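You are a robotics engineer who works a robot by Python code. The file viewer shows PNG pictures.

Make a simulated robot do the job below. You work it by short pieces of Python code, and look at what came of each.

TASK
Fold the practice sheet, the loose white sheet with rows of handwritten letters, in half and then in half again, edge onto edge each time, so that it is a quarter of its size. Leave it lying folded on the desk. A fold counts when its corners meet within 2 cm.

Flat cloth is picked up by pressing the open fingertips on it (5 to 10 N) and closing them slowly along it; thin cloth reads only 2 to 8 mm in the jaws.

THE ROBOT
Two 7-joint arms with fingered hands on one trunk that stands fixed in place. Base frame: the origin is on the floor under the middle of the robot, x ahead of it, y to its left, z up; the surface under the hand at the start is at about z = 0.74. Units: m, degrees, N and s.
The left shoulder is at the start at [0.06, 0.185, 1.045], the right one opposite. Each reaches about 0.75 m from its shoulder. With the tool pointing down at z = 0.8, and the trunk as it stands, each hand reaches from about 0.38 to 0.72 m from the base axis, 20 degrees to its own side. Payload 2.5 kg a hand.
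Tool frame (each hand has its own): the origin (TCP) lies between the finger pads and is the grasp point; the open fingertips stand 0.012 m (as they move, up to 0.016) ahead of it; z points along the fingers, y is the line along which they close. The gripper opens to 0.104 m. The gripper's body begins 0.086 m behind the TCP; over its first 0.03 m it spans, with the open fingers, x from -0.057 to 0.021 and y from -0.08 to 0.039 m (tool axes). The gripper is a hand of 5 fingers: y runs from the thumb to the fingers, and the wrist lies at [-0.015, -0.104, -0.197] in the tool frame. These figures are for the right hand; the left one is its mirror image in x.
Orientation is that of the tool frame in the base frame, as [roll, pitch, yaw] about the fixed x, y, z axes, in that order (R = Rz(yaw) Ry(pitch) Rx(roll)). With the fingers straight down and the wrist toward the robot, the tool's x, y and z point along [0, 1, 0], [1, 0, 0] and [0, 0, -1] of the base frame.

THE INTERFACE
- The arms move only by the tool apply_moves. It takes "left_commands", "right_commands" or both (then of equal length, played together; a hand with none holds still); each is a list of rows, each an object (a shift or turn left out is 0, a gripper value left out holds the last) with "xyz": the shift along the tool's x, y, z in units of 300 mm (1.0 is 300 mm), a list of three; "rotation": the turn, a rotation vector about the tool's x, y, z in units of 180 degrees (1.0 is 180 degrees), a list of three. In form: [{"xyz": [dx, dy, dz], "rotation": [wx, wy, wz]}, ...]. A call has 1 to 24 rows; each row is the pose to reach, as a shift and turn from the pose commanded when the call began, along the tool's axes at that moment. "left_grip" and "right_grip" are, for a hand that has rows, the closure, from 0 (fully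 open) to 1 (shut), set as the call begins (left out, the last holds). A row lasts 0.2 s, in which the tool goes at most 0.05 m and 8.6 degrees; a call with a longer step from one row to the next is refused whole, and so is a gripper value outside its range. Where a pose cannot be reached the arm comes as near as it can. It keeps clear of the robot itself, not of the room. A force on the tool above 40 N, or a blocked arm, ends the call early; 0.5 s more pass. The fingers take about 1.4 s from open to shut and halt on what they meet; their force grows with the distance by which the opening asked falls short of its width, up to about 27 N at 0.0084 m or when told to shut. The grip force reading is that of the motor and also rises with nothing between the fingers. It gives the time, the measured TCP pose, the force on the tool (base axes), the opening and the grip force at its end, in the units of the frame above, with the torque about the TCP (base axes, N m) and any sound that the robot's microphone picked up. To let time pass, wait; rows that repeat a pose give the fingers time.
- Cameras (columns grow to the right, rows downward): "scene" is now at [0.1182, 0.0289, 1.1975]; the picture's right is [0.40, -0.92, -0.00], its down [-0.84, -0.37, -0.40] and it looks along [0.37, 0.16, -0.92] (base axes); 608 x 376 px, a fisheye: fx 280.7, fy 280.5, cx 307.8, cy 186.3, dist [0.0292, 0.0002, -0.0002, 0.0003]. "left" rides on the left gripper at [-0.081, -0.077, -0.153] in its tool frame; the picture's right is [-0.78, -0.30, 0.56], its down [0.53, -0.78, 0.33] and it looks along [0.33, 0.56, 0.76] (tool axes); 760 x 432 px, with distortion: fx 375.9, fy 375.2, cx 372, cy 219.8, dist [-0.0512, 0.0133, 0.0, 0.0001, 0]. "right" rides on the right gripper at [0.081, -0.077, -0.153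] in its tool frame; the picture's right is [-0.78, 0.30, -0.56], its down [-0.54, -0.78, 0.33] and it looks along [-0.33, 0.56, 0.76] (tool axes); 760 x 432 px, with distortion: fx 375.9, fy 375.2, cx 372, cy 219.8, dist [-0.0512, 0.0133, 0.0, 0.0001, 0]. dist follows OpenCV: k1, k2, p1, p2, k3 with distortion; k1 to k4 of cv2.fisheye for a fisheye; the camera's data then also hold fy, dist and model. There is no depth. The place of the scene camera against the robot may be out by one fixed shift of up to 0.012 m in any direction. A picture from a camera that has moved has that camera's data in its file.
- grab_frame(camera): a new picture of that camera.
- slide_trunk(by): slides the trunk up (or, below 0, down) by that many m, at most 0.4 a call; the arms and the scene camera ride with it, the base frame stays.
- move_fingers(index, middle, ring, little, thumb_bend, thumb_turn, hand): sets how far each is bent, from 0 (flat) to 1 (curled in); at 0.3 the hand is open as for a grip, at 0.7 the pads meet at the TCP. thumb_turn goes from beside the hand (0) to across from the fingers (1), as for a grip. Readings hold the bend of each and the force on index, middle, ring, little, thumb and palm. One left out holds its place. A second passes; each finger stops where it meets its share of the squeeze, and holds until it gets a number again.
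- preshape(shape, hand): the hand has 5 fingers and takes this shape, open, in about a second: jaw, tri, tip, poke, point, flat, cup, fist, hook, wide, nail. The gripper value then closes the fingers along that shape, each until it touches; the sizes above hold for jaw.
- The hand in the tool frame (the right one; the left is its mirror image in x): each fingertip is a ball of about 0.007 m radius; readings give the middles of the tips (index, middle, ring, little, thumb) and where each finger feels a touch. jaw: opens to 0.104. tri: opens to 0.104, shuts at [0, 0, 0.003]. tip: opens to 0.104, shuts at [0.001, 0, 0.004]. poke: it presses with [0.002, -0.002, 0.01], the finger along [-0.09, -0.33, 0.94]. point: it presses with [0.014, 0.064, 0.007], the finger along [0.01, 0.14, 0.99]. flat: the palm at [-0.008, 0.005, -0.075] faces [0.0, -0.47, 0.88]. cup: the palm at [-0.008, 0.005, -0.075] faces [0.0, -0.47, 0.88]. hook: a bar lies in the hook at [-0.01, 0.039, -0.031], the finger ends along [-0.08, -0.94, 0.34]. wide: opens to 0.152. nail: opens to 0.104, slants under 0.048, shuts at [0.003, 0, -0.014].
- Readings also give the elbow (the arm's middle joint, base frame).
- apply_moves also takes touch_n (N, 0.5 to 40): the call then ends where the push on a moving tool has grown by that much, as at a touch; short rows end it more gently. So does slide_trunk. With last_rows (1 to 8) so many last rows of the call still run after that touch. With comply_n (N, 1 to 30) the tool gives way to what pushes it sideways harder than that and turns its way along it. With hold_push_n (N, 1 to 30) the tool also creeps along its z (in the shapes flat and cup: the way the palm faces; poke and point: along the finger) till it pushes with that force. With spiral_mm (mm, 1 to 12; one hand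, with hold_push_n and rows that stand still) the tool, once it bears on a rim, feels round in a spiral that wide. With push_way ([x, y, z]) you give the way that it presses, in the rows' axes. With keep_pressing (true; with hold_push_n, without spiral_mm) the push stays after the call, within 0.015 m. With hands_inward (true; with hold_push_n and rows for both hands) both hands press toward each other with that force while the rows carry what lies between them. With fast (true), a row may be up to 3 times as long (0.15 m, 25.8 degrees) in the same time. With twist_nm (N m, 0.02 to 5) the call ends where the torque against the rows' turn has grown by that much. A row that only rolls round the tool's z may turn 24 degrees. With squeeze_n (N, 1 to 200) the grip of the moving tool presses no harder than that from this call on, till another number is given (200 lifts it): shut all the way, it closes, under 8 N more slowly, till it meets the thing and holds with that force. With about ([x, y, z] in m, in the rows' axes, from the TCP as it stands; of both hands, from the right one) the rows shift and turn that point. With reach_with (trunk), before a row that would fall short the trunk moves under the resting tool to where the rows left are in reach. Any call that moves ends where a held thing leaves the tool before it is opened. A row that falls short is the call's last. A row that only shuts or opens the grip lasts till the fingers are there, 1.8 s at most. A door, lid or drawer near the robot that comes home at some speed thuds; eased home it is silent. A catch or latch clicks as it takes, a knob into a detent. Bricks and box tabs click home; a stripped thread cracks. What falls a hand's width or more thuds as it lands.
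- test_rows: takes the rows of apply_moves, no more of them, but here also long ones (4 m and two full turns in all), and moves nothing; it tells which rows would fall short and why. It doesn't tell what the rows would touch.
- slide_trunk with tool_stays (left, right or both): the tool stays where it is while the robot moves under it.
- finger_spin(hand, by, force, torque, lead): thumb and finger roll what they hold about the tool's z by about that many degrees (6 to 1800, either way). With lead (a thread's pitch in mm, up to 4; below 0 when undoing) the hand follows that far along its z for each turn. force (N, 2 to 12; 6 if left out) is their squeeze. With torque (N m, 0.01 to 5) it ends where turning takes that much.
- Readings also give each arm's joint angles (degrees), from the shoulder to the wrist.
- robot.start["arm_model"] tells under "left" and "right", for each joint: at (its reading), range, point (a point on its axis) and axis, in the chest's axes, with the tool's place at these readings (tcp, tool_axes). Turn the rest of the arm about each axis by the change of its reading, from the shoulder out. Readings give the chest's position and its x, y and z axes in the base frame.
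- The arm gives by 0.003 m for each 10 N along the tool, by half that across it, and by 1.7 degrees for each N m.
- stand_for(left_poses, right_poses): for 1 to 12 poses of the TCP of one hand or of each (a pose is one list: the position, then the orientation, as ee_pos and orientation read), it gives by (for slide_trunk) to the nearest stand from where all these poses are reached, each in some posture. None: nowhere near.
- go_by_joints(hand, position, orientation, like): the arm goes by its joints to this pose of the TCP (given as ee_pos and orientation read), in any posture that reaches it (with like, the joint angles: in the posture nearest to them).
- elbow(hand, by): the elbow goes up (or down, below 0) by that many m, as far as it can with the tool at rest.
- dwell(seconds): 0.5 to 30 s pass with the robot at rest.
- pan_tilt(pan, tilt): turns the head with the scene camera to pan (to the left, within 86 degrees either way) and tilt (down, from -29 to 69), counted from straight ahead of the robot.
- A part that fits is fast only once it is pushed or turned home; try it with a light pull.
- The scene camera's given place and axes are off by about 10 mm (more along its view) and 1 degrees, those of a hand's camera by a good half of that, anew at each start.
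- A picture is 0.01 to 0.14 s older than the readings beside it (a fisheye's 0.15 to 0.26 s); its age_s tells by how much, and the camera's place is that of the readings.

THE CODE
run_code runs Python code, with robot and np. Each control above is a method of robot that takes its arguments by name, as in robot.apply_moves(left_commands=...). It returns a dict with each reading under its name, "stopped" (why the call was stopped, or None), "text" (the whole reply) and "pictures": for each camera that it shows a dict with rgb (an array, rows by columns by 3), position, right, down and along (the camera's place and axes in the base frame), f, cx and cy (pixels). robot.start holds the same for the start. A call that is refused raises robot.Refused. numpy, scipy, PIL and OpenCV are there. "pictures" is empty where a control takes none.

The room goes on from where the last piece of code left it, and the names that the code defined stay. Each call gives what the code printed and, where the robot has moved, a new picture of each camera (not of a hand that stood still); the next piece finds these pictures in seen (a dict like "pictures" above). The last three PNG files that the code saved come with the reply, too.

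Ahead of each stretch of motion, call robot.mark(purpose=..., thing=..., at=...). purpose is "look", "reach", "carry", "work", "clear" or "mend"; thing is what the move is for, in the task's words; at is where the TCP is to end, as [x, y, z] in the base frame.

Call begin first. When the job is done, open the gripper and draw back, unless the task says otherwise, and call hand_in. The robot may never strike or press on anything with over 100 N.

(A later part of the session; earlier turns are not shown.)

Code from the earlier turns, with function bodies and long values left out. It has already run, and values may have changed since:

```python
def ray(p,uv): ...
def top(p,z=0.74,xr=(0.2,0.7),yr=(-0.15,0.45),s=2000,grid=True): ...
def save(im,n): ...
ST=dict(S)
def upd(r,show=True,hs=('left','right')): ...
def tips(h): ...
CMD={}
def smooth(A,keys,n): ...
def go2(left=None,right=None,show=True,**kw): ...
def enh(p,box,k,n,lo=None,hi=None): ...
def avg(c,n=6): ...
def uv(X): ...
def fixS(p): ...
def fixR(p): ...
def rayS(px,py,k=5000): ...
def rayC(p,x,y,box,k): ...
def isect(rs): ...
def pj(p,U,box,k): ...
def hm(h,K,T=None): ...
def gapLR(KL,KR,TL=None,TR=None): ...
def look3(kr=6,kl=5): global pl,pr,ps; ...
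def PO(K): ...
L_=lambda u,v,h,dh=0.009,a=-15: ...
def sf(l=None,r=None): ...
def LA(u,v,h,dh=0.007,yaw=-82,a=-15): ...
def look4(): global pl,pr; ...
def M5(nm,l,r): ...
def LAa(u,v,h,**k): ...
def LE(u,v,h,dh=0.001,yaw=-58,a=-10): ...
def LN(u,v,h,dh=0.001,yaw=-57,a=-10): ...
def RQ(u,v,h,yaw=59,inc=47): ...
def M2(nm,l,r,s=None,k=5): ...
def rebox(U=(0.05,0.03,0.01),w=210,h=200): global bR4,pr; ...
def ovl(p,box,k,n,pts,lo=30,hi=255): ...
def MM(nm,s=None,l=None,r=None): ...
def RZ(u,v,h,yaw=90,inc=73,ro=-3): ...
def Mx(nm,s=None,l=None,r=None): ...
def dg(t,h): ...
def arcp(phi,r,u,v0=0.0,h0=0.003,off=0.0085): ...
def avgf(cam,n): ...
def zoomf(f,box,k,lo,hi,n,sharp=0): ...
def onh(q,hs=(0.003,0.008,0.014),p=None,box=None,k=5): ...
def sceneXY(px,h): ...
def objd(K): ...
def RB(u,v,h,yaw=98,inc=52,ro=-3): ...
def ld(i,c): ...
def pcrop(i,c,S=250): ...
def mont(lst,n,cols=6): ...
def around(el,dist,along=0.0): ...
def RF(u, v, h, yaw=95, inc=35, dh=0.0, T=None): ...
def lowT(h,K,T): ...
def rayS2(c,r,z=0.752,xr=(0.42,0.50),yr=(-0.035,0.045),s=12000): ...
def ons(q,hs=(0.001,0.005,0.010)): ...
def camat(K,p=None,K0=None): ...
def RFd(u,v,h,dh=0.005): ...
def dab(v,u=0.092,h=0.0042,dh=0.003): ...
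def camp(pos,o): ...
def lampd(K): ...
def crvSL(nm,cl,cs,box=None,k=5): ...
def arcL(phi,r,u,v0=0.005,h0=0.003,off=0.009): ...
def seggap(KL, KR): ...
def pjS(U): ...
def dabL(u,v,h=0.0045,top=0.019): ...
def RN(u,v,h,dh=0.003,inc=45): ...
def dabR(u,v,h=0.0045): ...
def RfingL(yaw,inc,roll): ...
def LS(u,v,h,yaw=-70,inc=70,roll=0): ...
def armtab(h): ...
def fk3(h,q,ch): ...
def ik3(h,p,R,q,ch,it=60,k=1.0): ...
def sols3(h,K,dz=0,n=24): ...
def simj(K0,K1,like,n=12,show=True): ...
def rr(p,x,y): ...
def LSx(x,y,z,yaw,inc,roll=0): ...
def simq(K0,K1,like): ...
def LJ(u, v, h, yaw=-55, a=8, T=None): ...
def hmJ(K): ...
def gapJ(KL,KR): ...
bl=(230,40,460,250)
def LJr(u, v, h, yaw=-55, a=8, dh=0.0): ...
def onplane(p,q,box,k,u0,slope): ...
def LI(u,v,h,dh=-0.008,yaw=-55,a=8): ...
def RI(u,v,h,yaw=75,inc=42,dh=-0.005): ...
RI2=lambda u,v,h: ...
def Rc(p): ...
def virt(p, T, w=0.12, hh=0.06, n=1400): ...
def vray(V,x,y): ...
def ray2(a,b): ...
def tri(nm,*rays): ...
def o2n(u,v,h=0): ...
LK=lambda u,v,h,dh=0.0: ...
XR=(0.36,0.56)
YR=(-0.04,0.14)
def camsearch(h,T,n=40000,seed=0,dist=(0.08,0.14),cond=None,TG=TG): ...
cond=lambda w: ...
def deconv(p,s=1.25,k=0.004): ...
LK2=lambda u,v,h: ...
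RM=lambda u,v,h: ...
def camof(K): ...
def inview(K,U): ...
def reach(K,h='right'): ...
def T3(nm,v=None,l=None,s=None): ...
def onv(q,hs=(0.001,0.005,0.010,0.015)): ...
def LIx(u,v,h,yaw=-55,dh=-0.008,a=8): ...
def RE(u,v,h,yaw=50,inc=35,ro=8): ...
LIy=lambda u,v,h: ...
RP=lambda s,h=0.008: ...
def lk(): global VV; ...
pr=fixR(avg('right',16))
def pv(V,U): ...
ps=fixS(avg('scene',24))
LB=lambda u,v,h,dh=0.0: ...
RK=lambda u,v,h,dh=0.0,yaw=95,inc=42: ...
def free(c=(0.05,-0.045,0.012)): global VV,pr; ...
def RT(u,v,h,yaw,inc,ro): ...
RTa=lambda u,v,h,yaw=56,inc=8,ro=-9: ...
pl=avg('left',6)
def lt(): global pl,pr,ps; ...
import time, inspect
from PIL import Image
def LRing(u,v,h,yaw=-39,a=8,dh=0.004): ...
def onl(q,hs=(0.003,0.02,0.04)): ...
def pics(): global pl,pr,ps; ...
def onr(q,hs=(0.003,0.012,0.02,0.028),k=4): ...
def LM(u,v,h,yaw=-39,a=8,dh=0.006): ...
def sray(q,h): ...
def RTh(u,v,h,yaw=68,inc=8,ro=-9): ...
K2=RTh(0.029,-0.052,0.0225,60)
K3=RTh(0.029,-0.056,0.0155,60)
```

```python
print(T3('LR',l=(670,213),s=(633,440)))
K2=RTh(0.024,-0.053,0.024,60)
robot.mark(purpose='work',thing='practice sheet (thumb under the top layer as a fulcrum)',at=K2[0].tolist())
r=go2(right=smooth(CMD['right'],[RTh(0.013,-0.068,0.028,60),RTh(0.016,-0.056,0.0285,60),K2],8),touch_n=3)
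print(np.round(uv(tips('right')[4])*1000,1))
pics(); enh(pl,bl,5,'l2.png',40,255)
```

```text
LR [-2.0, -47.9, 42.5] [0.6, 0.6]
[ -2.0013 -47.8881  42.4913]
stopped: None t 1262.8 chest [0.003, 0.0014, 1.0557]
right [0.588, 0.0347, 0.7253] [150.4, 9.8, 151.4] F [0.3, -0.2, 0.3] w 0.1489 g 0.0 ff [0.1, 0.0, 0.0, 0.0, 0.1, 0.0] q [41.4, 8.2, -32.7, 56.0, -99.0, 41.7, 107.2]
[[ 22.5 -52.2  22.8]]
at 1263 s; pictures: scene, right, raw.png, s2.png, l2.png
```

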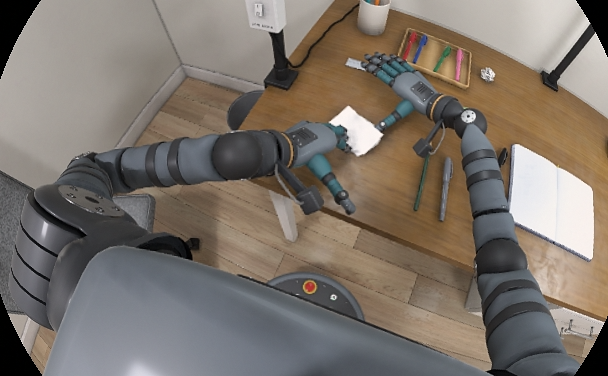

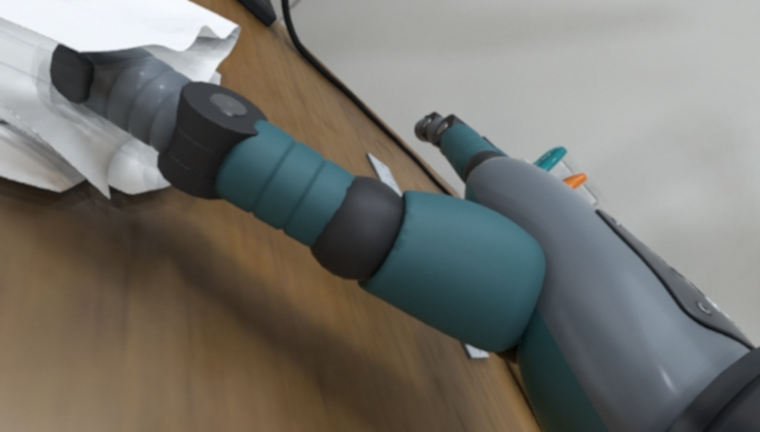

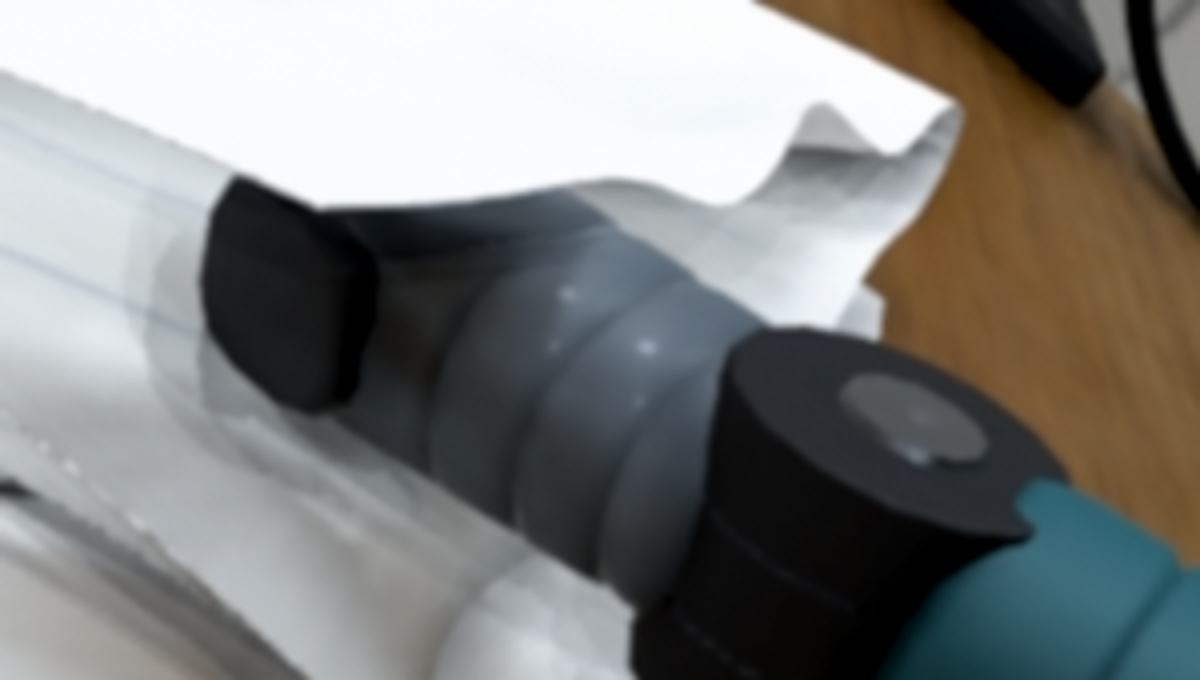

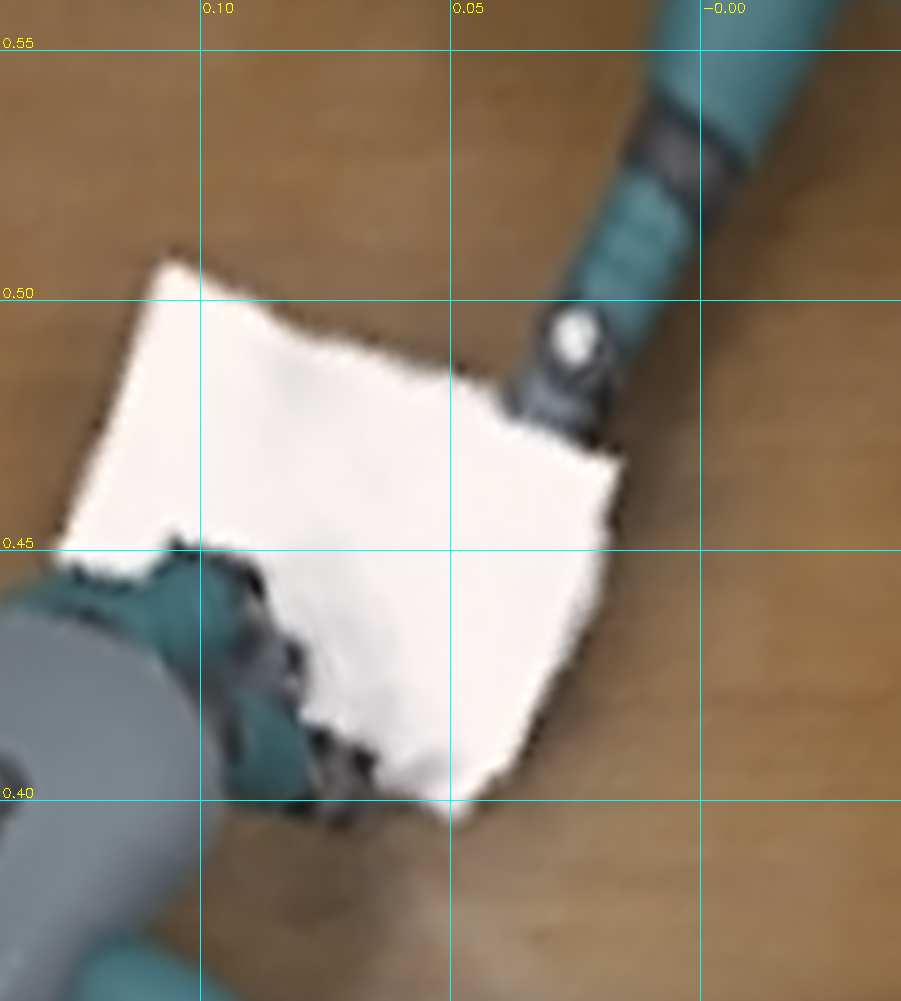

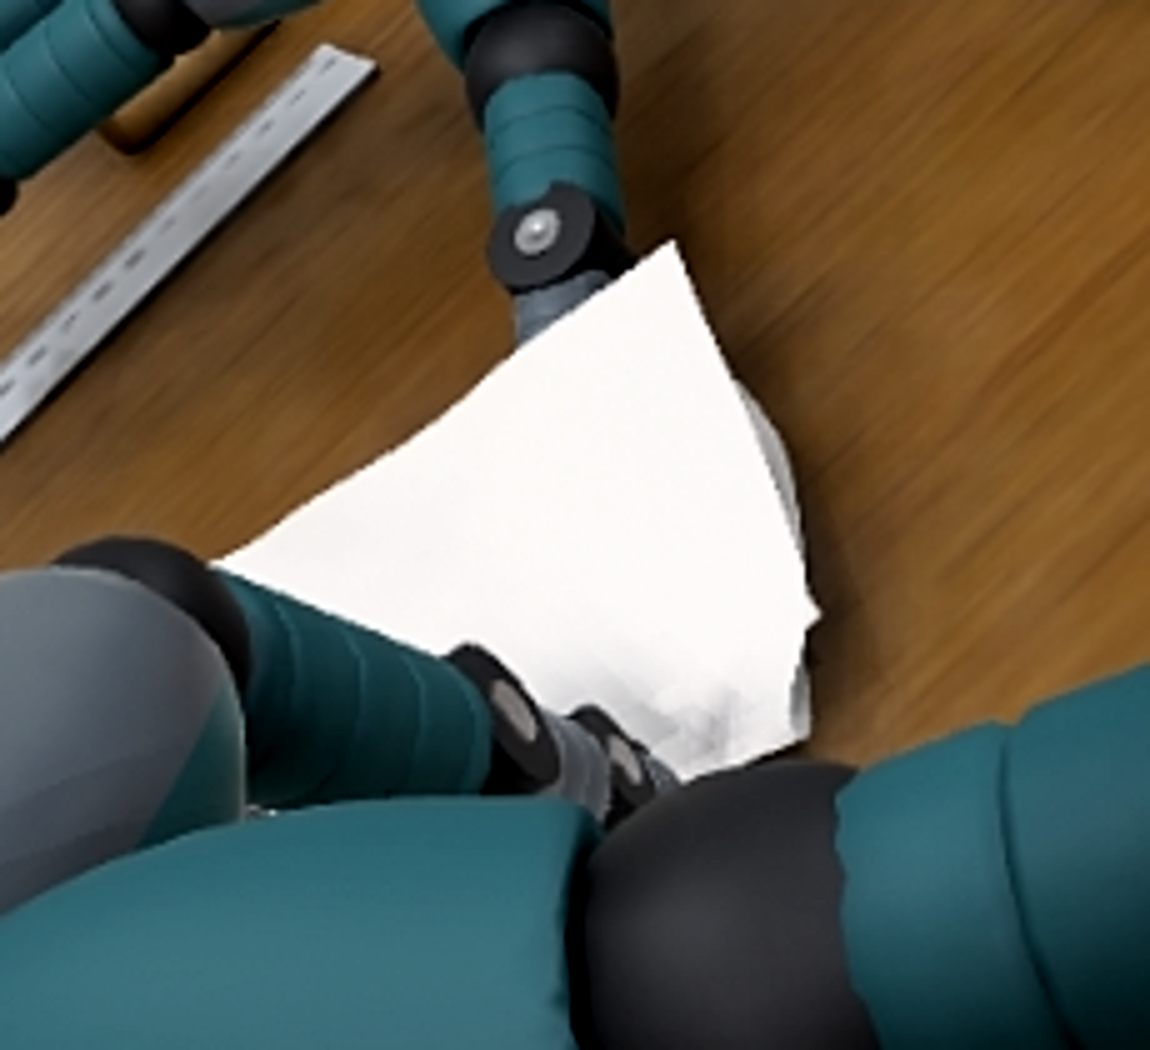

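```python
K2=RTh(0.028,-0.048,0.0205,60)
r=go2(right=smooth(CMD['right'],[RTh(0.027,-0.049,0.0235,60),K2],4),touch_n=2,show=False)
print(np.round(uv(tips('right')[4])*1000,1))
LX=lambda u,v,h,dh=0.004: LIx(u,v,h,-25,dh)
robot.mark(purpose='reach',thing='top corner of the practice sheet',at=LX(0.008,-0.042,0.056)[0].tolist())
r=go2(left=smooth(CMD['left'],[LX(0.030,0.014,0.035),LX(0.020,0.0,0.058)],6),show=False)
upd(robot.move_fingers(middle=1.0,ring=1.0,little=0.42,hand='left'),False,hs=['left'])
r=go2(left=smooth(CMD['left'],[LX(0.012,-0.025,0.062),LX(0.007,-0.042,0.058)],10))
print(ST['left_bend'],np.round(uv(tips('left'))*1000,1).tolist())
pics()
```

```text
[[ 26.4 -47.4  19.8]]
stopped: None t 1269.4 chest [0.0033, 0.0012, 1.0557]
left [0.3951, 0.0528, 0.794] [171.2, 14.3, 65.0] F [0.0, 0.0, -0.4] w 0.1547 g 0.2 ff [0.1, 0.1, 0.0, 0.0, 0.1, 0.1] q [31.6, 48.2, -47.4, 131.2, 37.5, -63.7, 47.0]
[0.31, 0.95, 0.91, 0.44, 0.0, 0.06] [[7.5, -45.6, 61.3], [37.7, 31.1, 97.3], [50.1, 37.4, 86.7], [62.4, -32.0, 60.1], [-63.4, 76.8, 153.5]]
at 1269 s; pictures: scene, right, left, raw.png, s2.png
```

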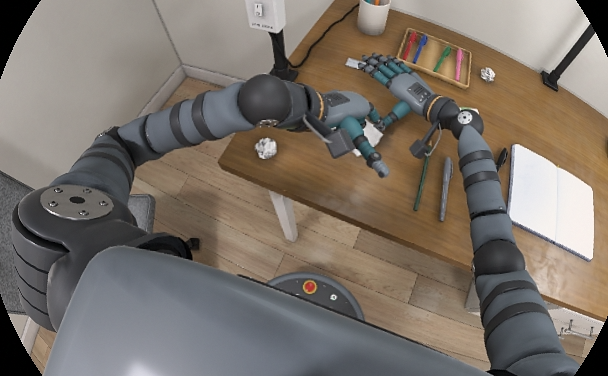

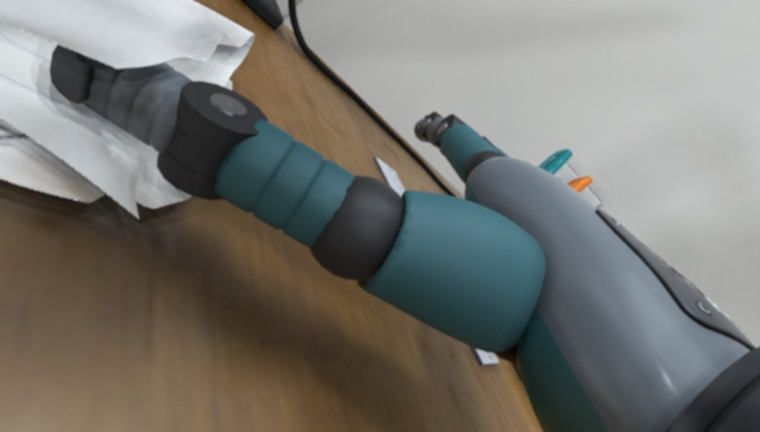

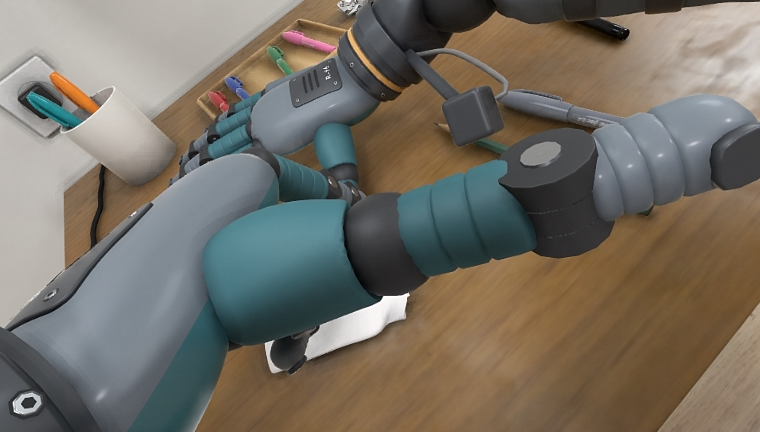

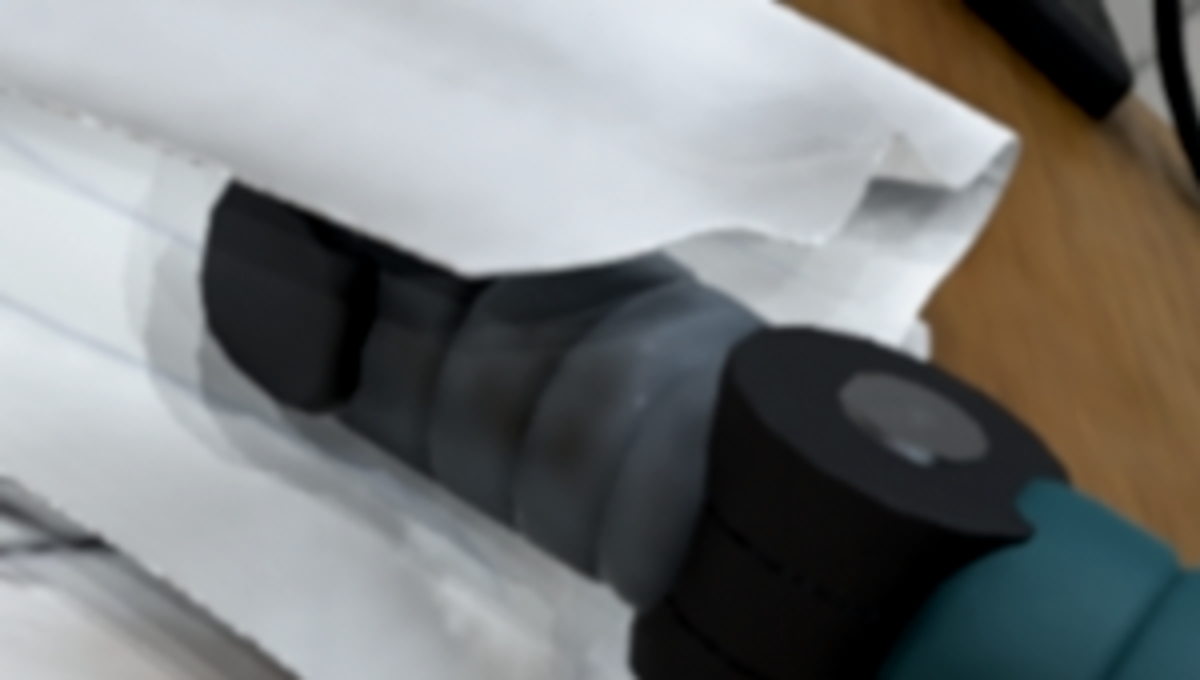

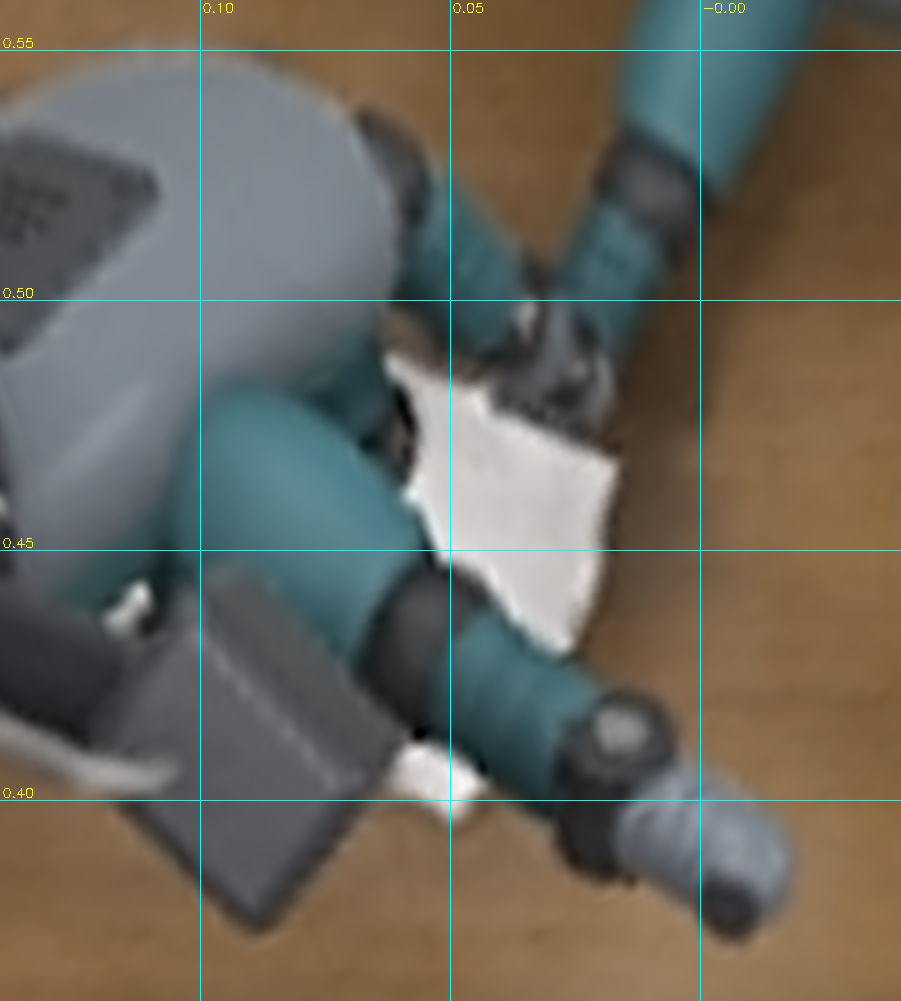

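```python
print(onr((470,275),(0.028,0.033,0.038)))
LY=lambda u,v,h: LX(u-0.0005,v+0.003,h-0.002,-0.001)
ks=[LY(0.007,-0.047,0.047),LY(0.006,-0.050,0.037),LY(0.003,-0.052,0.027),LY(0.003,-0.052,0.020)]
robot.mark(purpose='work',thing='top corner of the practice sheet (bend it down)',at=ks[-1][0].tolist())
r=go2(left=smooth(CMD['left'],ks,10),touch_n=3)
print(np.round(uv(tips('left'))*1000,1).tolist())
pics(); print(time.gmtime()[3:6])
```

```text
[[5, -47, 28], [-4, -49, 33], [-14, -50, 38]]
stopped: None t 1272.3 chest [0.0033, 0.0011, 1.0557]
left [0.4003, 0.0467, 0.7547] [171.3, 5.7, 65.1] F [0.9, 0.1, 0.2] w 0.1547 g 0.1 ff [0.0, 0.0, 0.1, 0.1, 0.1, 0.0] q [30.2, 42.1, -54.2, 128.0, 23.1, -67.5, 46.0]
[[2.7, -52.5, 21.2], [27.8, 17.6, 69.0], [44.5, 20.8, 71.5], [57.7, -37.2, 27.6], [-81.3, 70.5, 100.6]]
(20, 4, 2)
at 1272 s; pictures: scene, left, raw.png, s2.png
```

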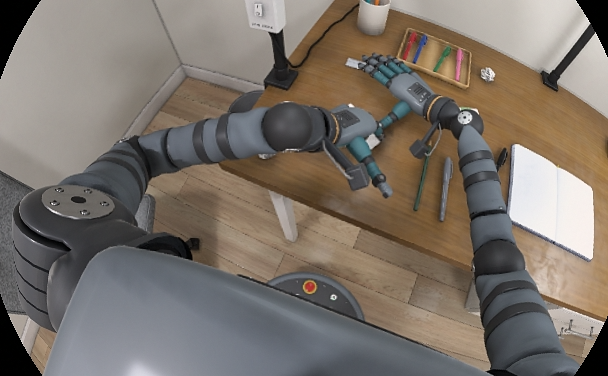

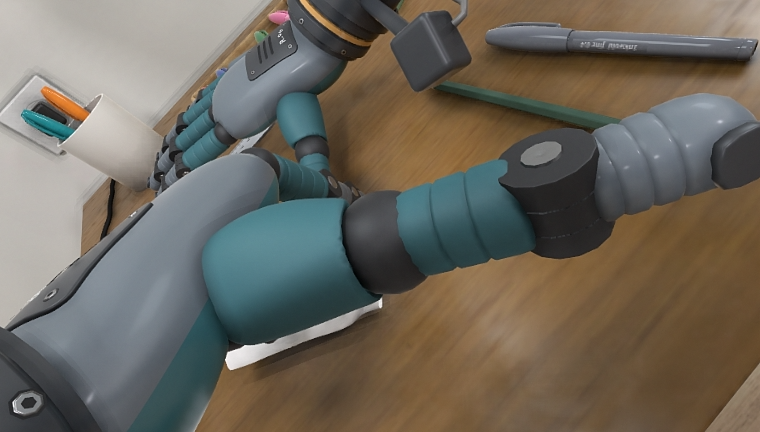

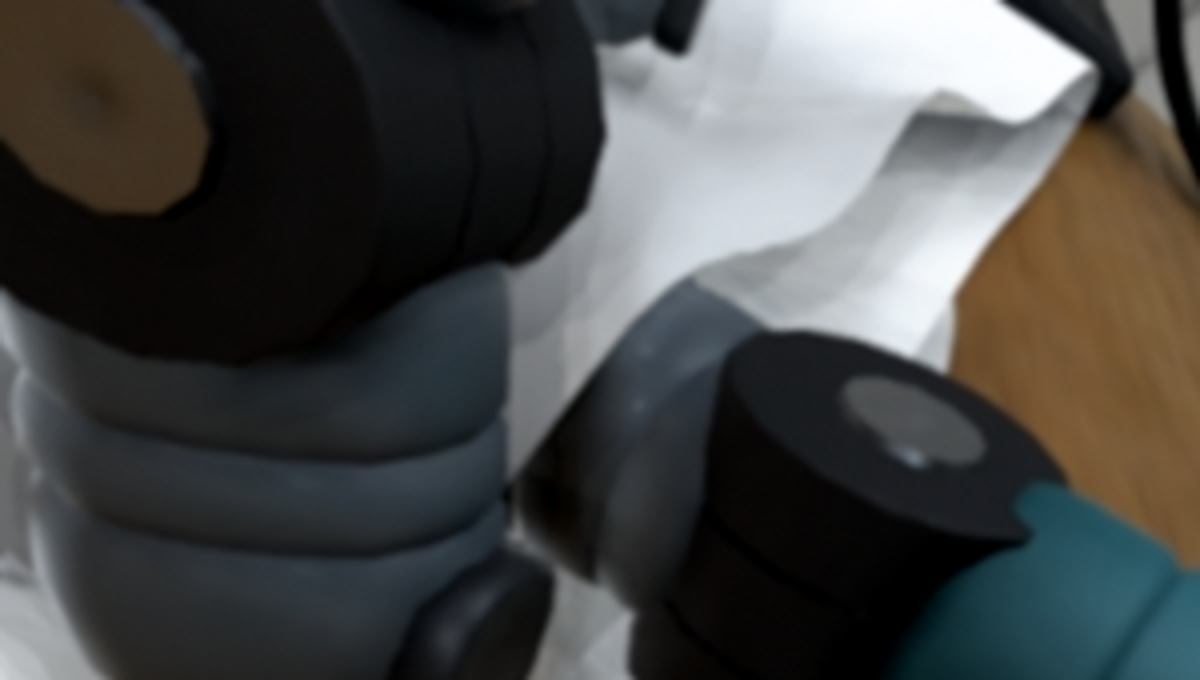

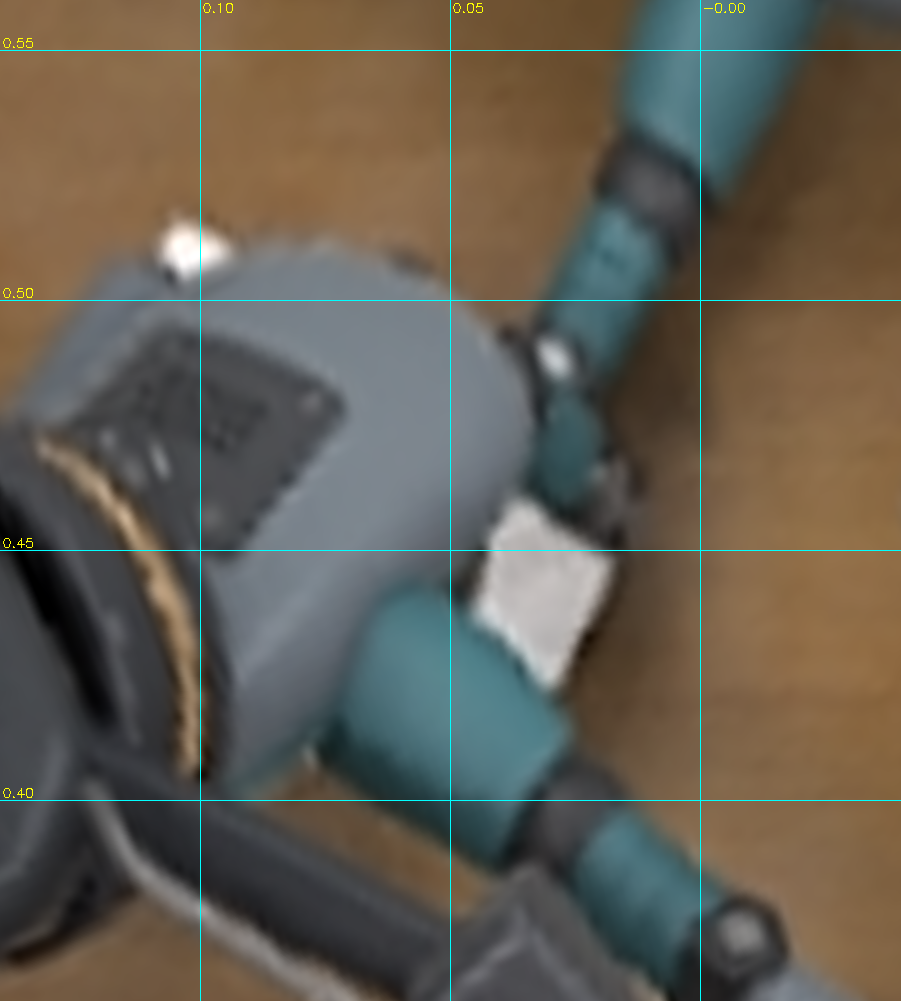

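```python
LY2=lambda u,v,h: LX(u-0.0005,v+0.003,h-0.002,-0.003)
r=go2(left=smooth(CMD['left'],[LY2(0.004,-0.051,0.015),LY2(0.0075,-0.050,0.0135)],5),touch_n=2.5)
print(np.round(uv(tips('left'))*1000,1).tolist())
pics(); import shutil; shutil.copy('raw.png','a.png')
robot.mark(purpose='clear',thing='top corner of the practice sheet',at=LX(0.02,0.02,0.065)[0].tolist())
r=go2(left=smooth(CMD['left'],[LY2(-0.004,-0.053,0.018),LY2(-0.008,-0.050,0.040),LX(0.0,-0.02,0.064),LX(0.025,0.022,0.062)],12))
upd(robot.move_fingers(middle=0.3,ring=0.3,little=0.3,hand='left'),False,hs=['left'])
pics(); enh(pl,bl,5,'l2.png',40,255)
```

```text
stopped: None t 1273.6 chest [0.0033, 0.0011, 1.0557]
left [0.3998, 0.0514, 0.7507] [171.2, 2.2, 65.1] F [-0.4, -1.4, -0.1] w 0.1543 g 0.0 ff [0.0, 0.0, 0.1, 0.1, 0.0, 0.1] q [30.1, 41.7, -55.6, 128.3, 19.6, -69.3, 45.4]
[[7.0, -50.5, 16.8], [28.7, 20.1, 65.8], [45.2, 23.3, 69.2], [61.3, -36.0, 27.1], [-82.1, 73.1, 90.3]]
stopped: stopped in row 5 (left hand): the held thing left the tool; the commanded pose is now the measured one t 1275.0 chest [0.0049, 0.0005, 1.0561]
left [0.3948, 0.0377, 0.7724] [171.3, 2.3, 65.1] F [-0.6, 0.3, -0.4] w 0.1543 g 0.1 ff [0.0, 0.0, 0.0, 0.0, 0.0, 0.0] q [33.5, 38.8, -56.0, 131.2, 20.9, -76.0, 46.9]
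stopped: None t 1277.3 chest [0.004, 0.0016, 1.0549]
left [0.34, 0.0943, 0.7963] [172.0, 13.4, 65.2] F [-0.5, -0.7, -0.6] w 0.1544 g 0.1 ff [0.0, 0.0, 0.0, 0.0, 0.0, 0.0] q [20.4, 63.6, -41.0, 143.8, 37.6, -58.5, 50.8]
at 1279 s; pictures: scene, left, raw.png, s2.png, l2.png
```

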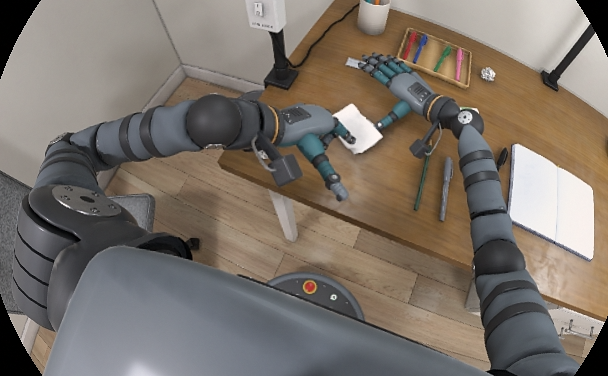

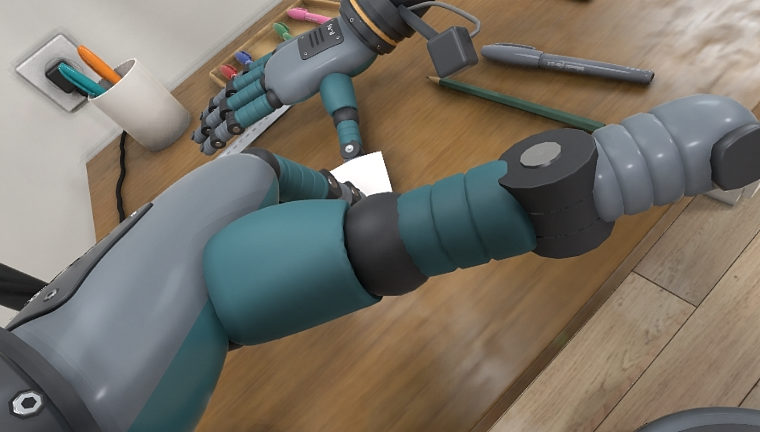

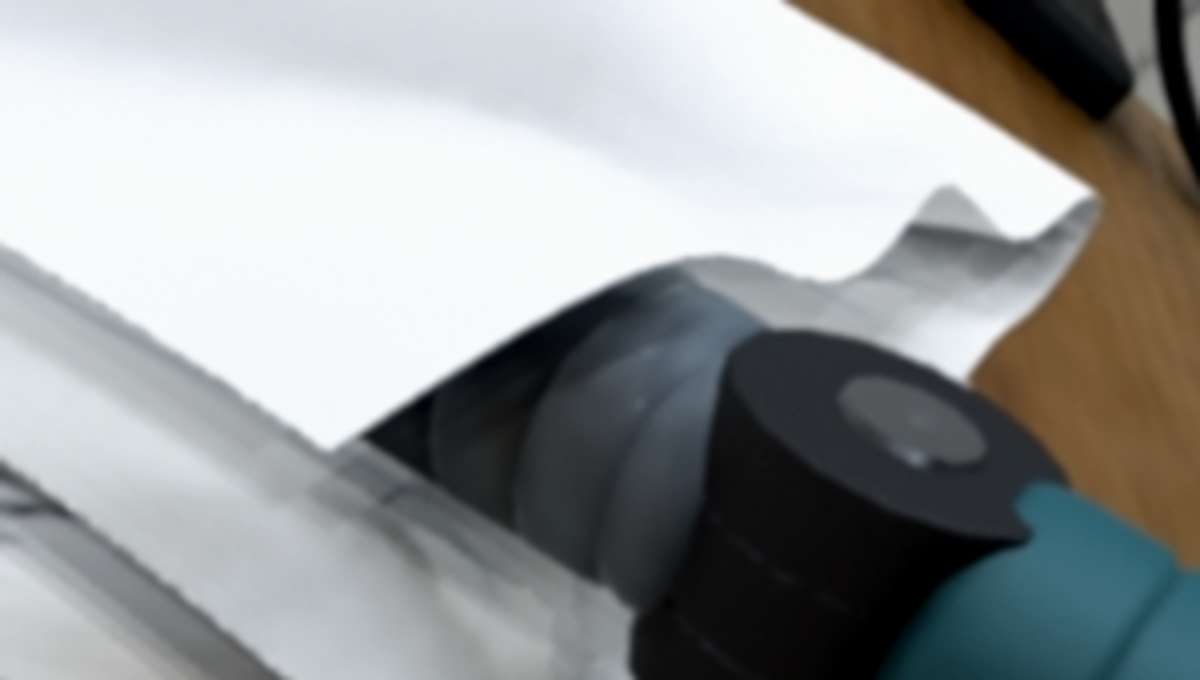

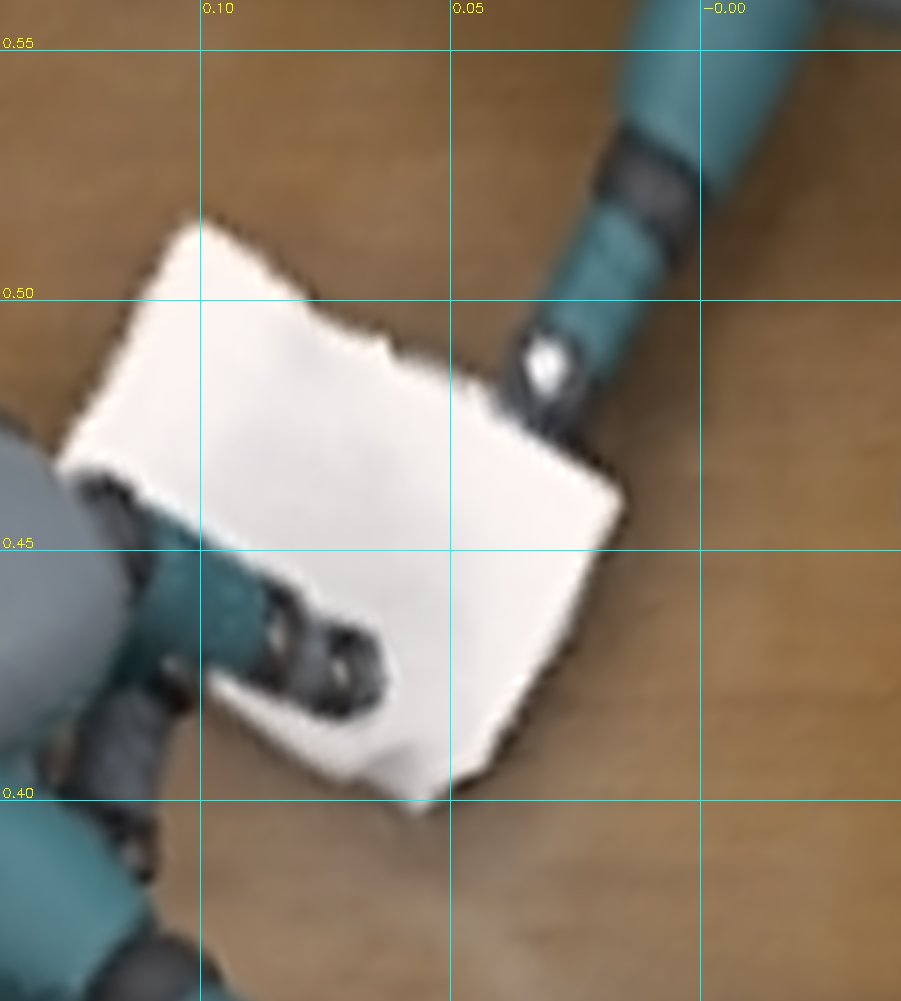

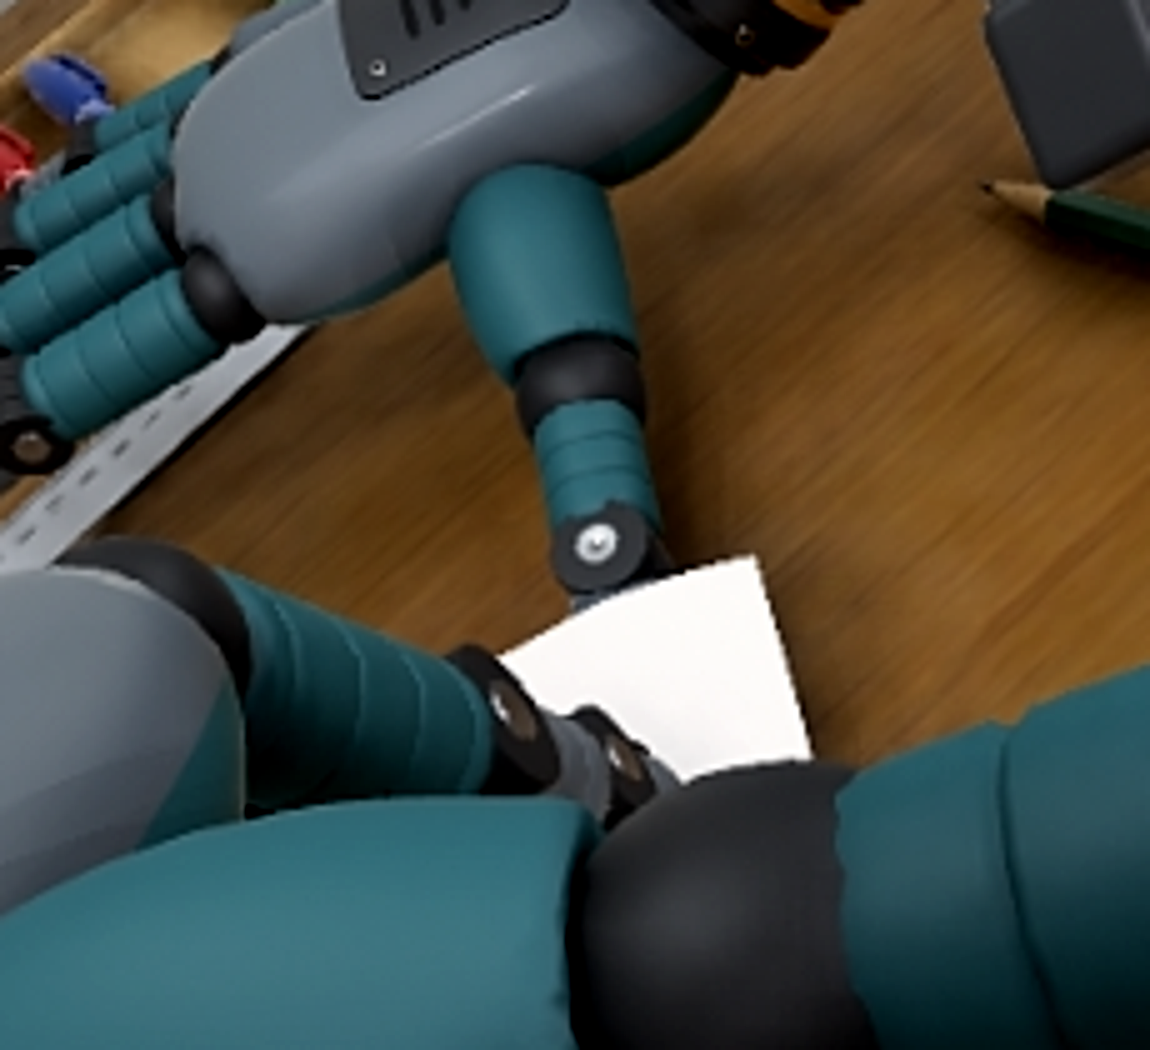

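```python
def T4(nm,r=None,l=None,s=None,k=4):
    rs=[]
    if r: d=np.ravel(ray(pr,np.array(r,float)/k)); rs.append((np.array(pr['position'],float),d/np.linalg.norm(d)))
    if l: rs.append(rayC(pl,*l,bl,5))
    if s: rs.append(rayS(*s))
    X,e=isect(rs); print(nm,(np.ravel(uv(X))*1000).round(1).tolist(),np.round(np.array(e)*1000,1).tolist())
T4('LR r+l',r=(330,450),l=(755,555)); T4('LR r+s',r=(330,450),s=(626,497)); T4('LR l+s',l=(755,555),s=(626,497))
print(ST['left_bend'])
raw=np.array(pr['rgb'],float)
Image.fromarray(np.clip((raw[:260,:300]-30)/225*255,0,255).astype(np.uint8)).resize((1200,1040),Image.BICUBIC).save('raw.png')
```

```text
LR r+l [-1.0, -50.2, 27.1] [4.0, 4.0]
LR r+s [-1.8, -48.8, 24.5] [1.2, 1.2]
LR l+s [-1.0, -44.6, 34.3] [2.4, 2.4]
[0.31, 0.85, 0.86, 0.3, 0.0, 0.06]
at 1279 s; pictures: raw.png
```

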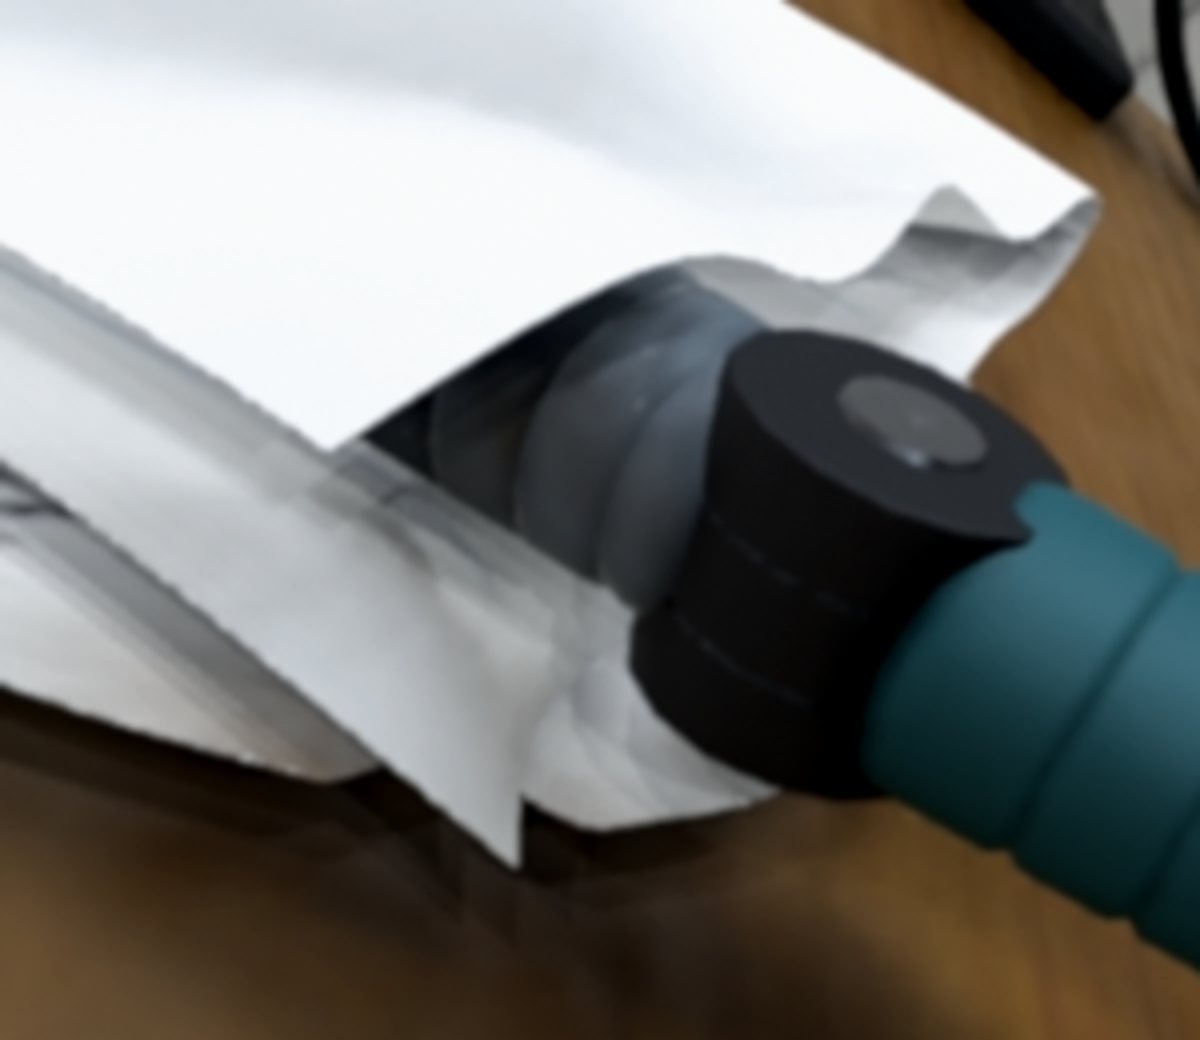

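```python
print(onr((320,782),(0.002,0.005)),onr((515,868),(0.005,0.009,0.013)),onr((590,830),(0.003,0.006,0.009)))
upd(robot.move_fingers(middle=1.0,ring=1.0,little=0.42,hand='left'),False,hs=['left'])
K2=RTh(0.027,-0.047,0.0245,60)
ks=[LY(0.012,-0.015,0.062),LY(0.005,-0.045,0.050)]
robot.mark(purpose='work',thing='top corner of the practice sheet (bend it down)',at=LY2(0.009,-0.049,0.011)[0].tolist())
PL=smooth(CMD['left'],ks,8); PR=smooth(CMD['right'],[K2],8)
r=go2(left=PL,right=PR,show=False)
ks=[LY(0.005,-0.048,0.037),LY2(0.002,-0.050,0.026),LY2(0.002,-0.050,0.015),LY2(0.004,-0.049,0.0095),LY2(0.0105,-0.048,0.009)]
r=go2(left=smooth(CMD['left'],ks,13),touch_n=3)
print(np.round(uv(tips('left'))*1000,1).tolist(),np.round(uv(tips('right')[4])*1000,1))
def pics():
    global pl,pr,ps
    pr=fixR(avg('right',6)); pl=avg('left',4); ps=fixS(avg('scene',8))
    raw=np.array(pr['rgb'],float)
    Image.fromarray(np.clip((raw[:260,:300]-30)/225*255,0,255).astype(np.uint8)).resize((1200,1040),Image.BICUBIC).save('raw.png')
    save(top(ps,0.745,XR,YR,5000),'s2.png')
pics()
```

```text
[[7, -54, 2], [4, -54, 5]] [[5, -62, 5], [1, -62, 9], [-3, -62, 13]] [[13, -65, 3], [10, -64, 6], [6, -64, 9]]
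stopped: None t 1285.0 chest [0.0038, 0.0003, 1.0558]
left [0.3988, 0.057, 0.7435] [172.0, 1.4, 65.2] F [0.0, -0.3, 0.4] w 0.1545 g 0.0 ff [0.0, 0.0, 0.0, 0.0, 0.0, 0.0] q [28.1, 41.5, -54.2, 128.1, 19.1, -69.7, 43.7]
[[11.3, -47.2, 8.7], [32.9, 23.2, 58.8], [49.3, 25.1, 63.9], [65.1, -34.6, 20.8], [-78.9, 73.9, 81.6]] [[ 28.2 -45.7  25.1]]
at 1285 s; pictures: scene, right, left, raw.png, s2.png
```

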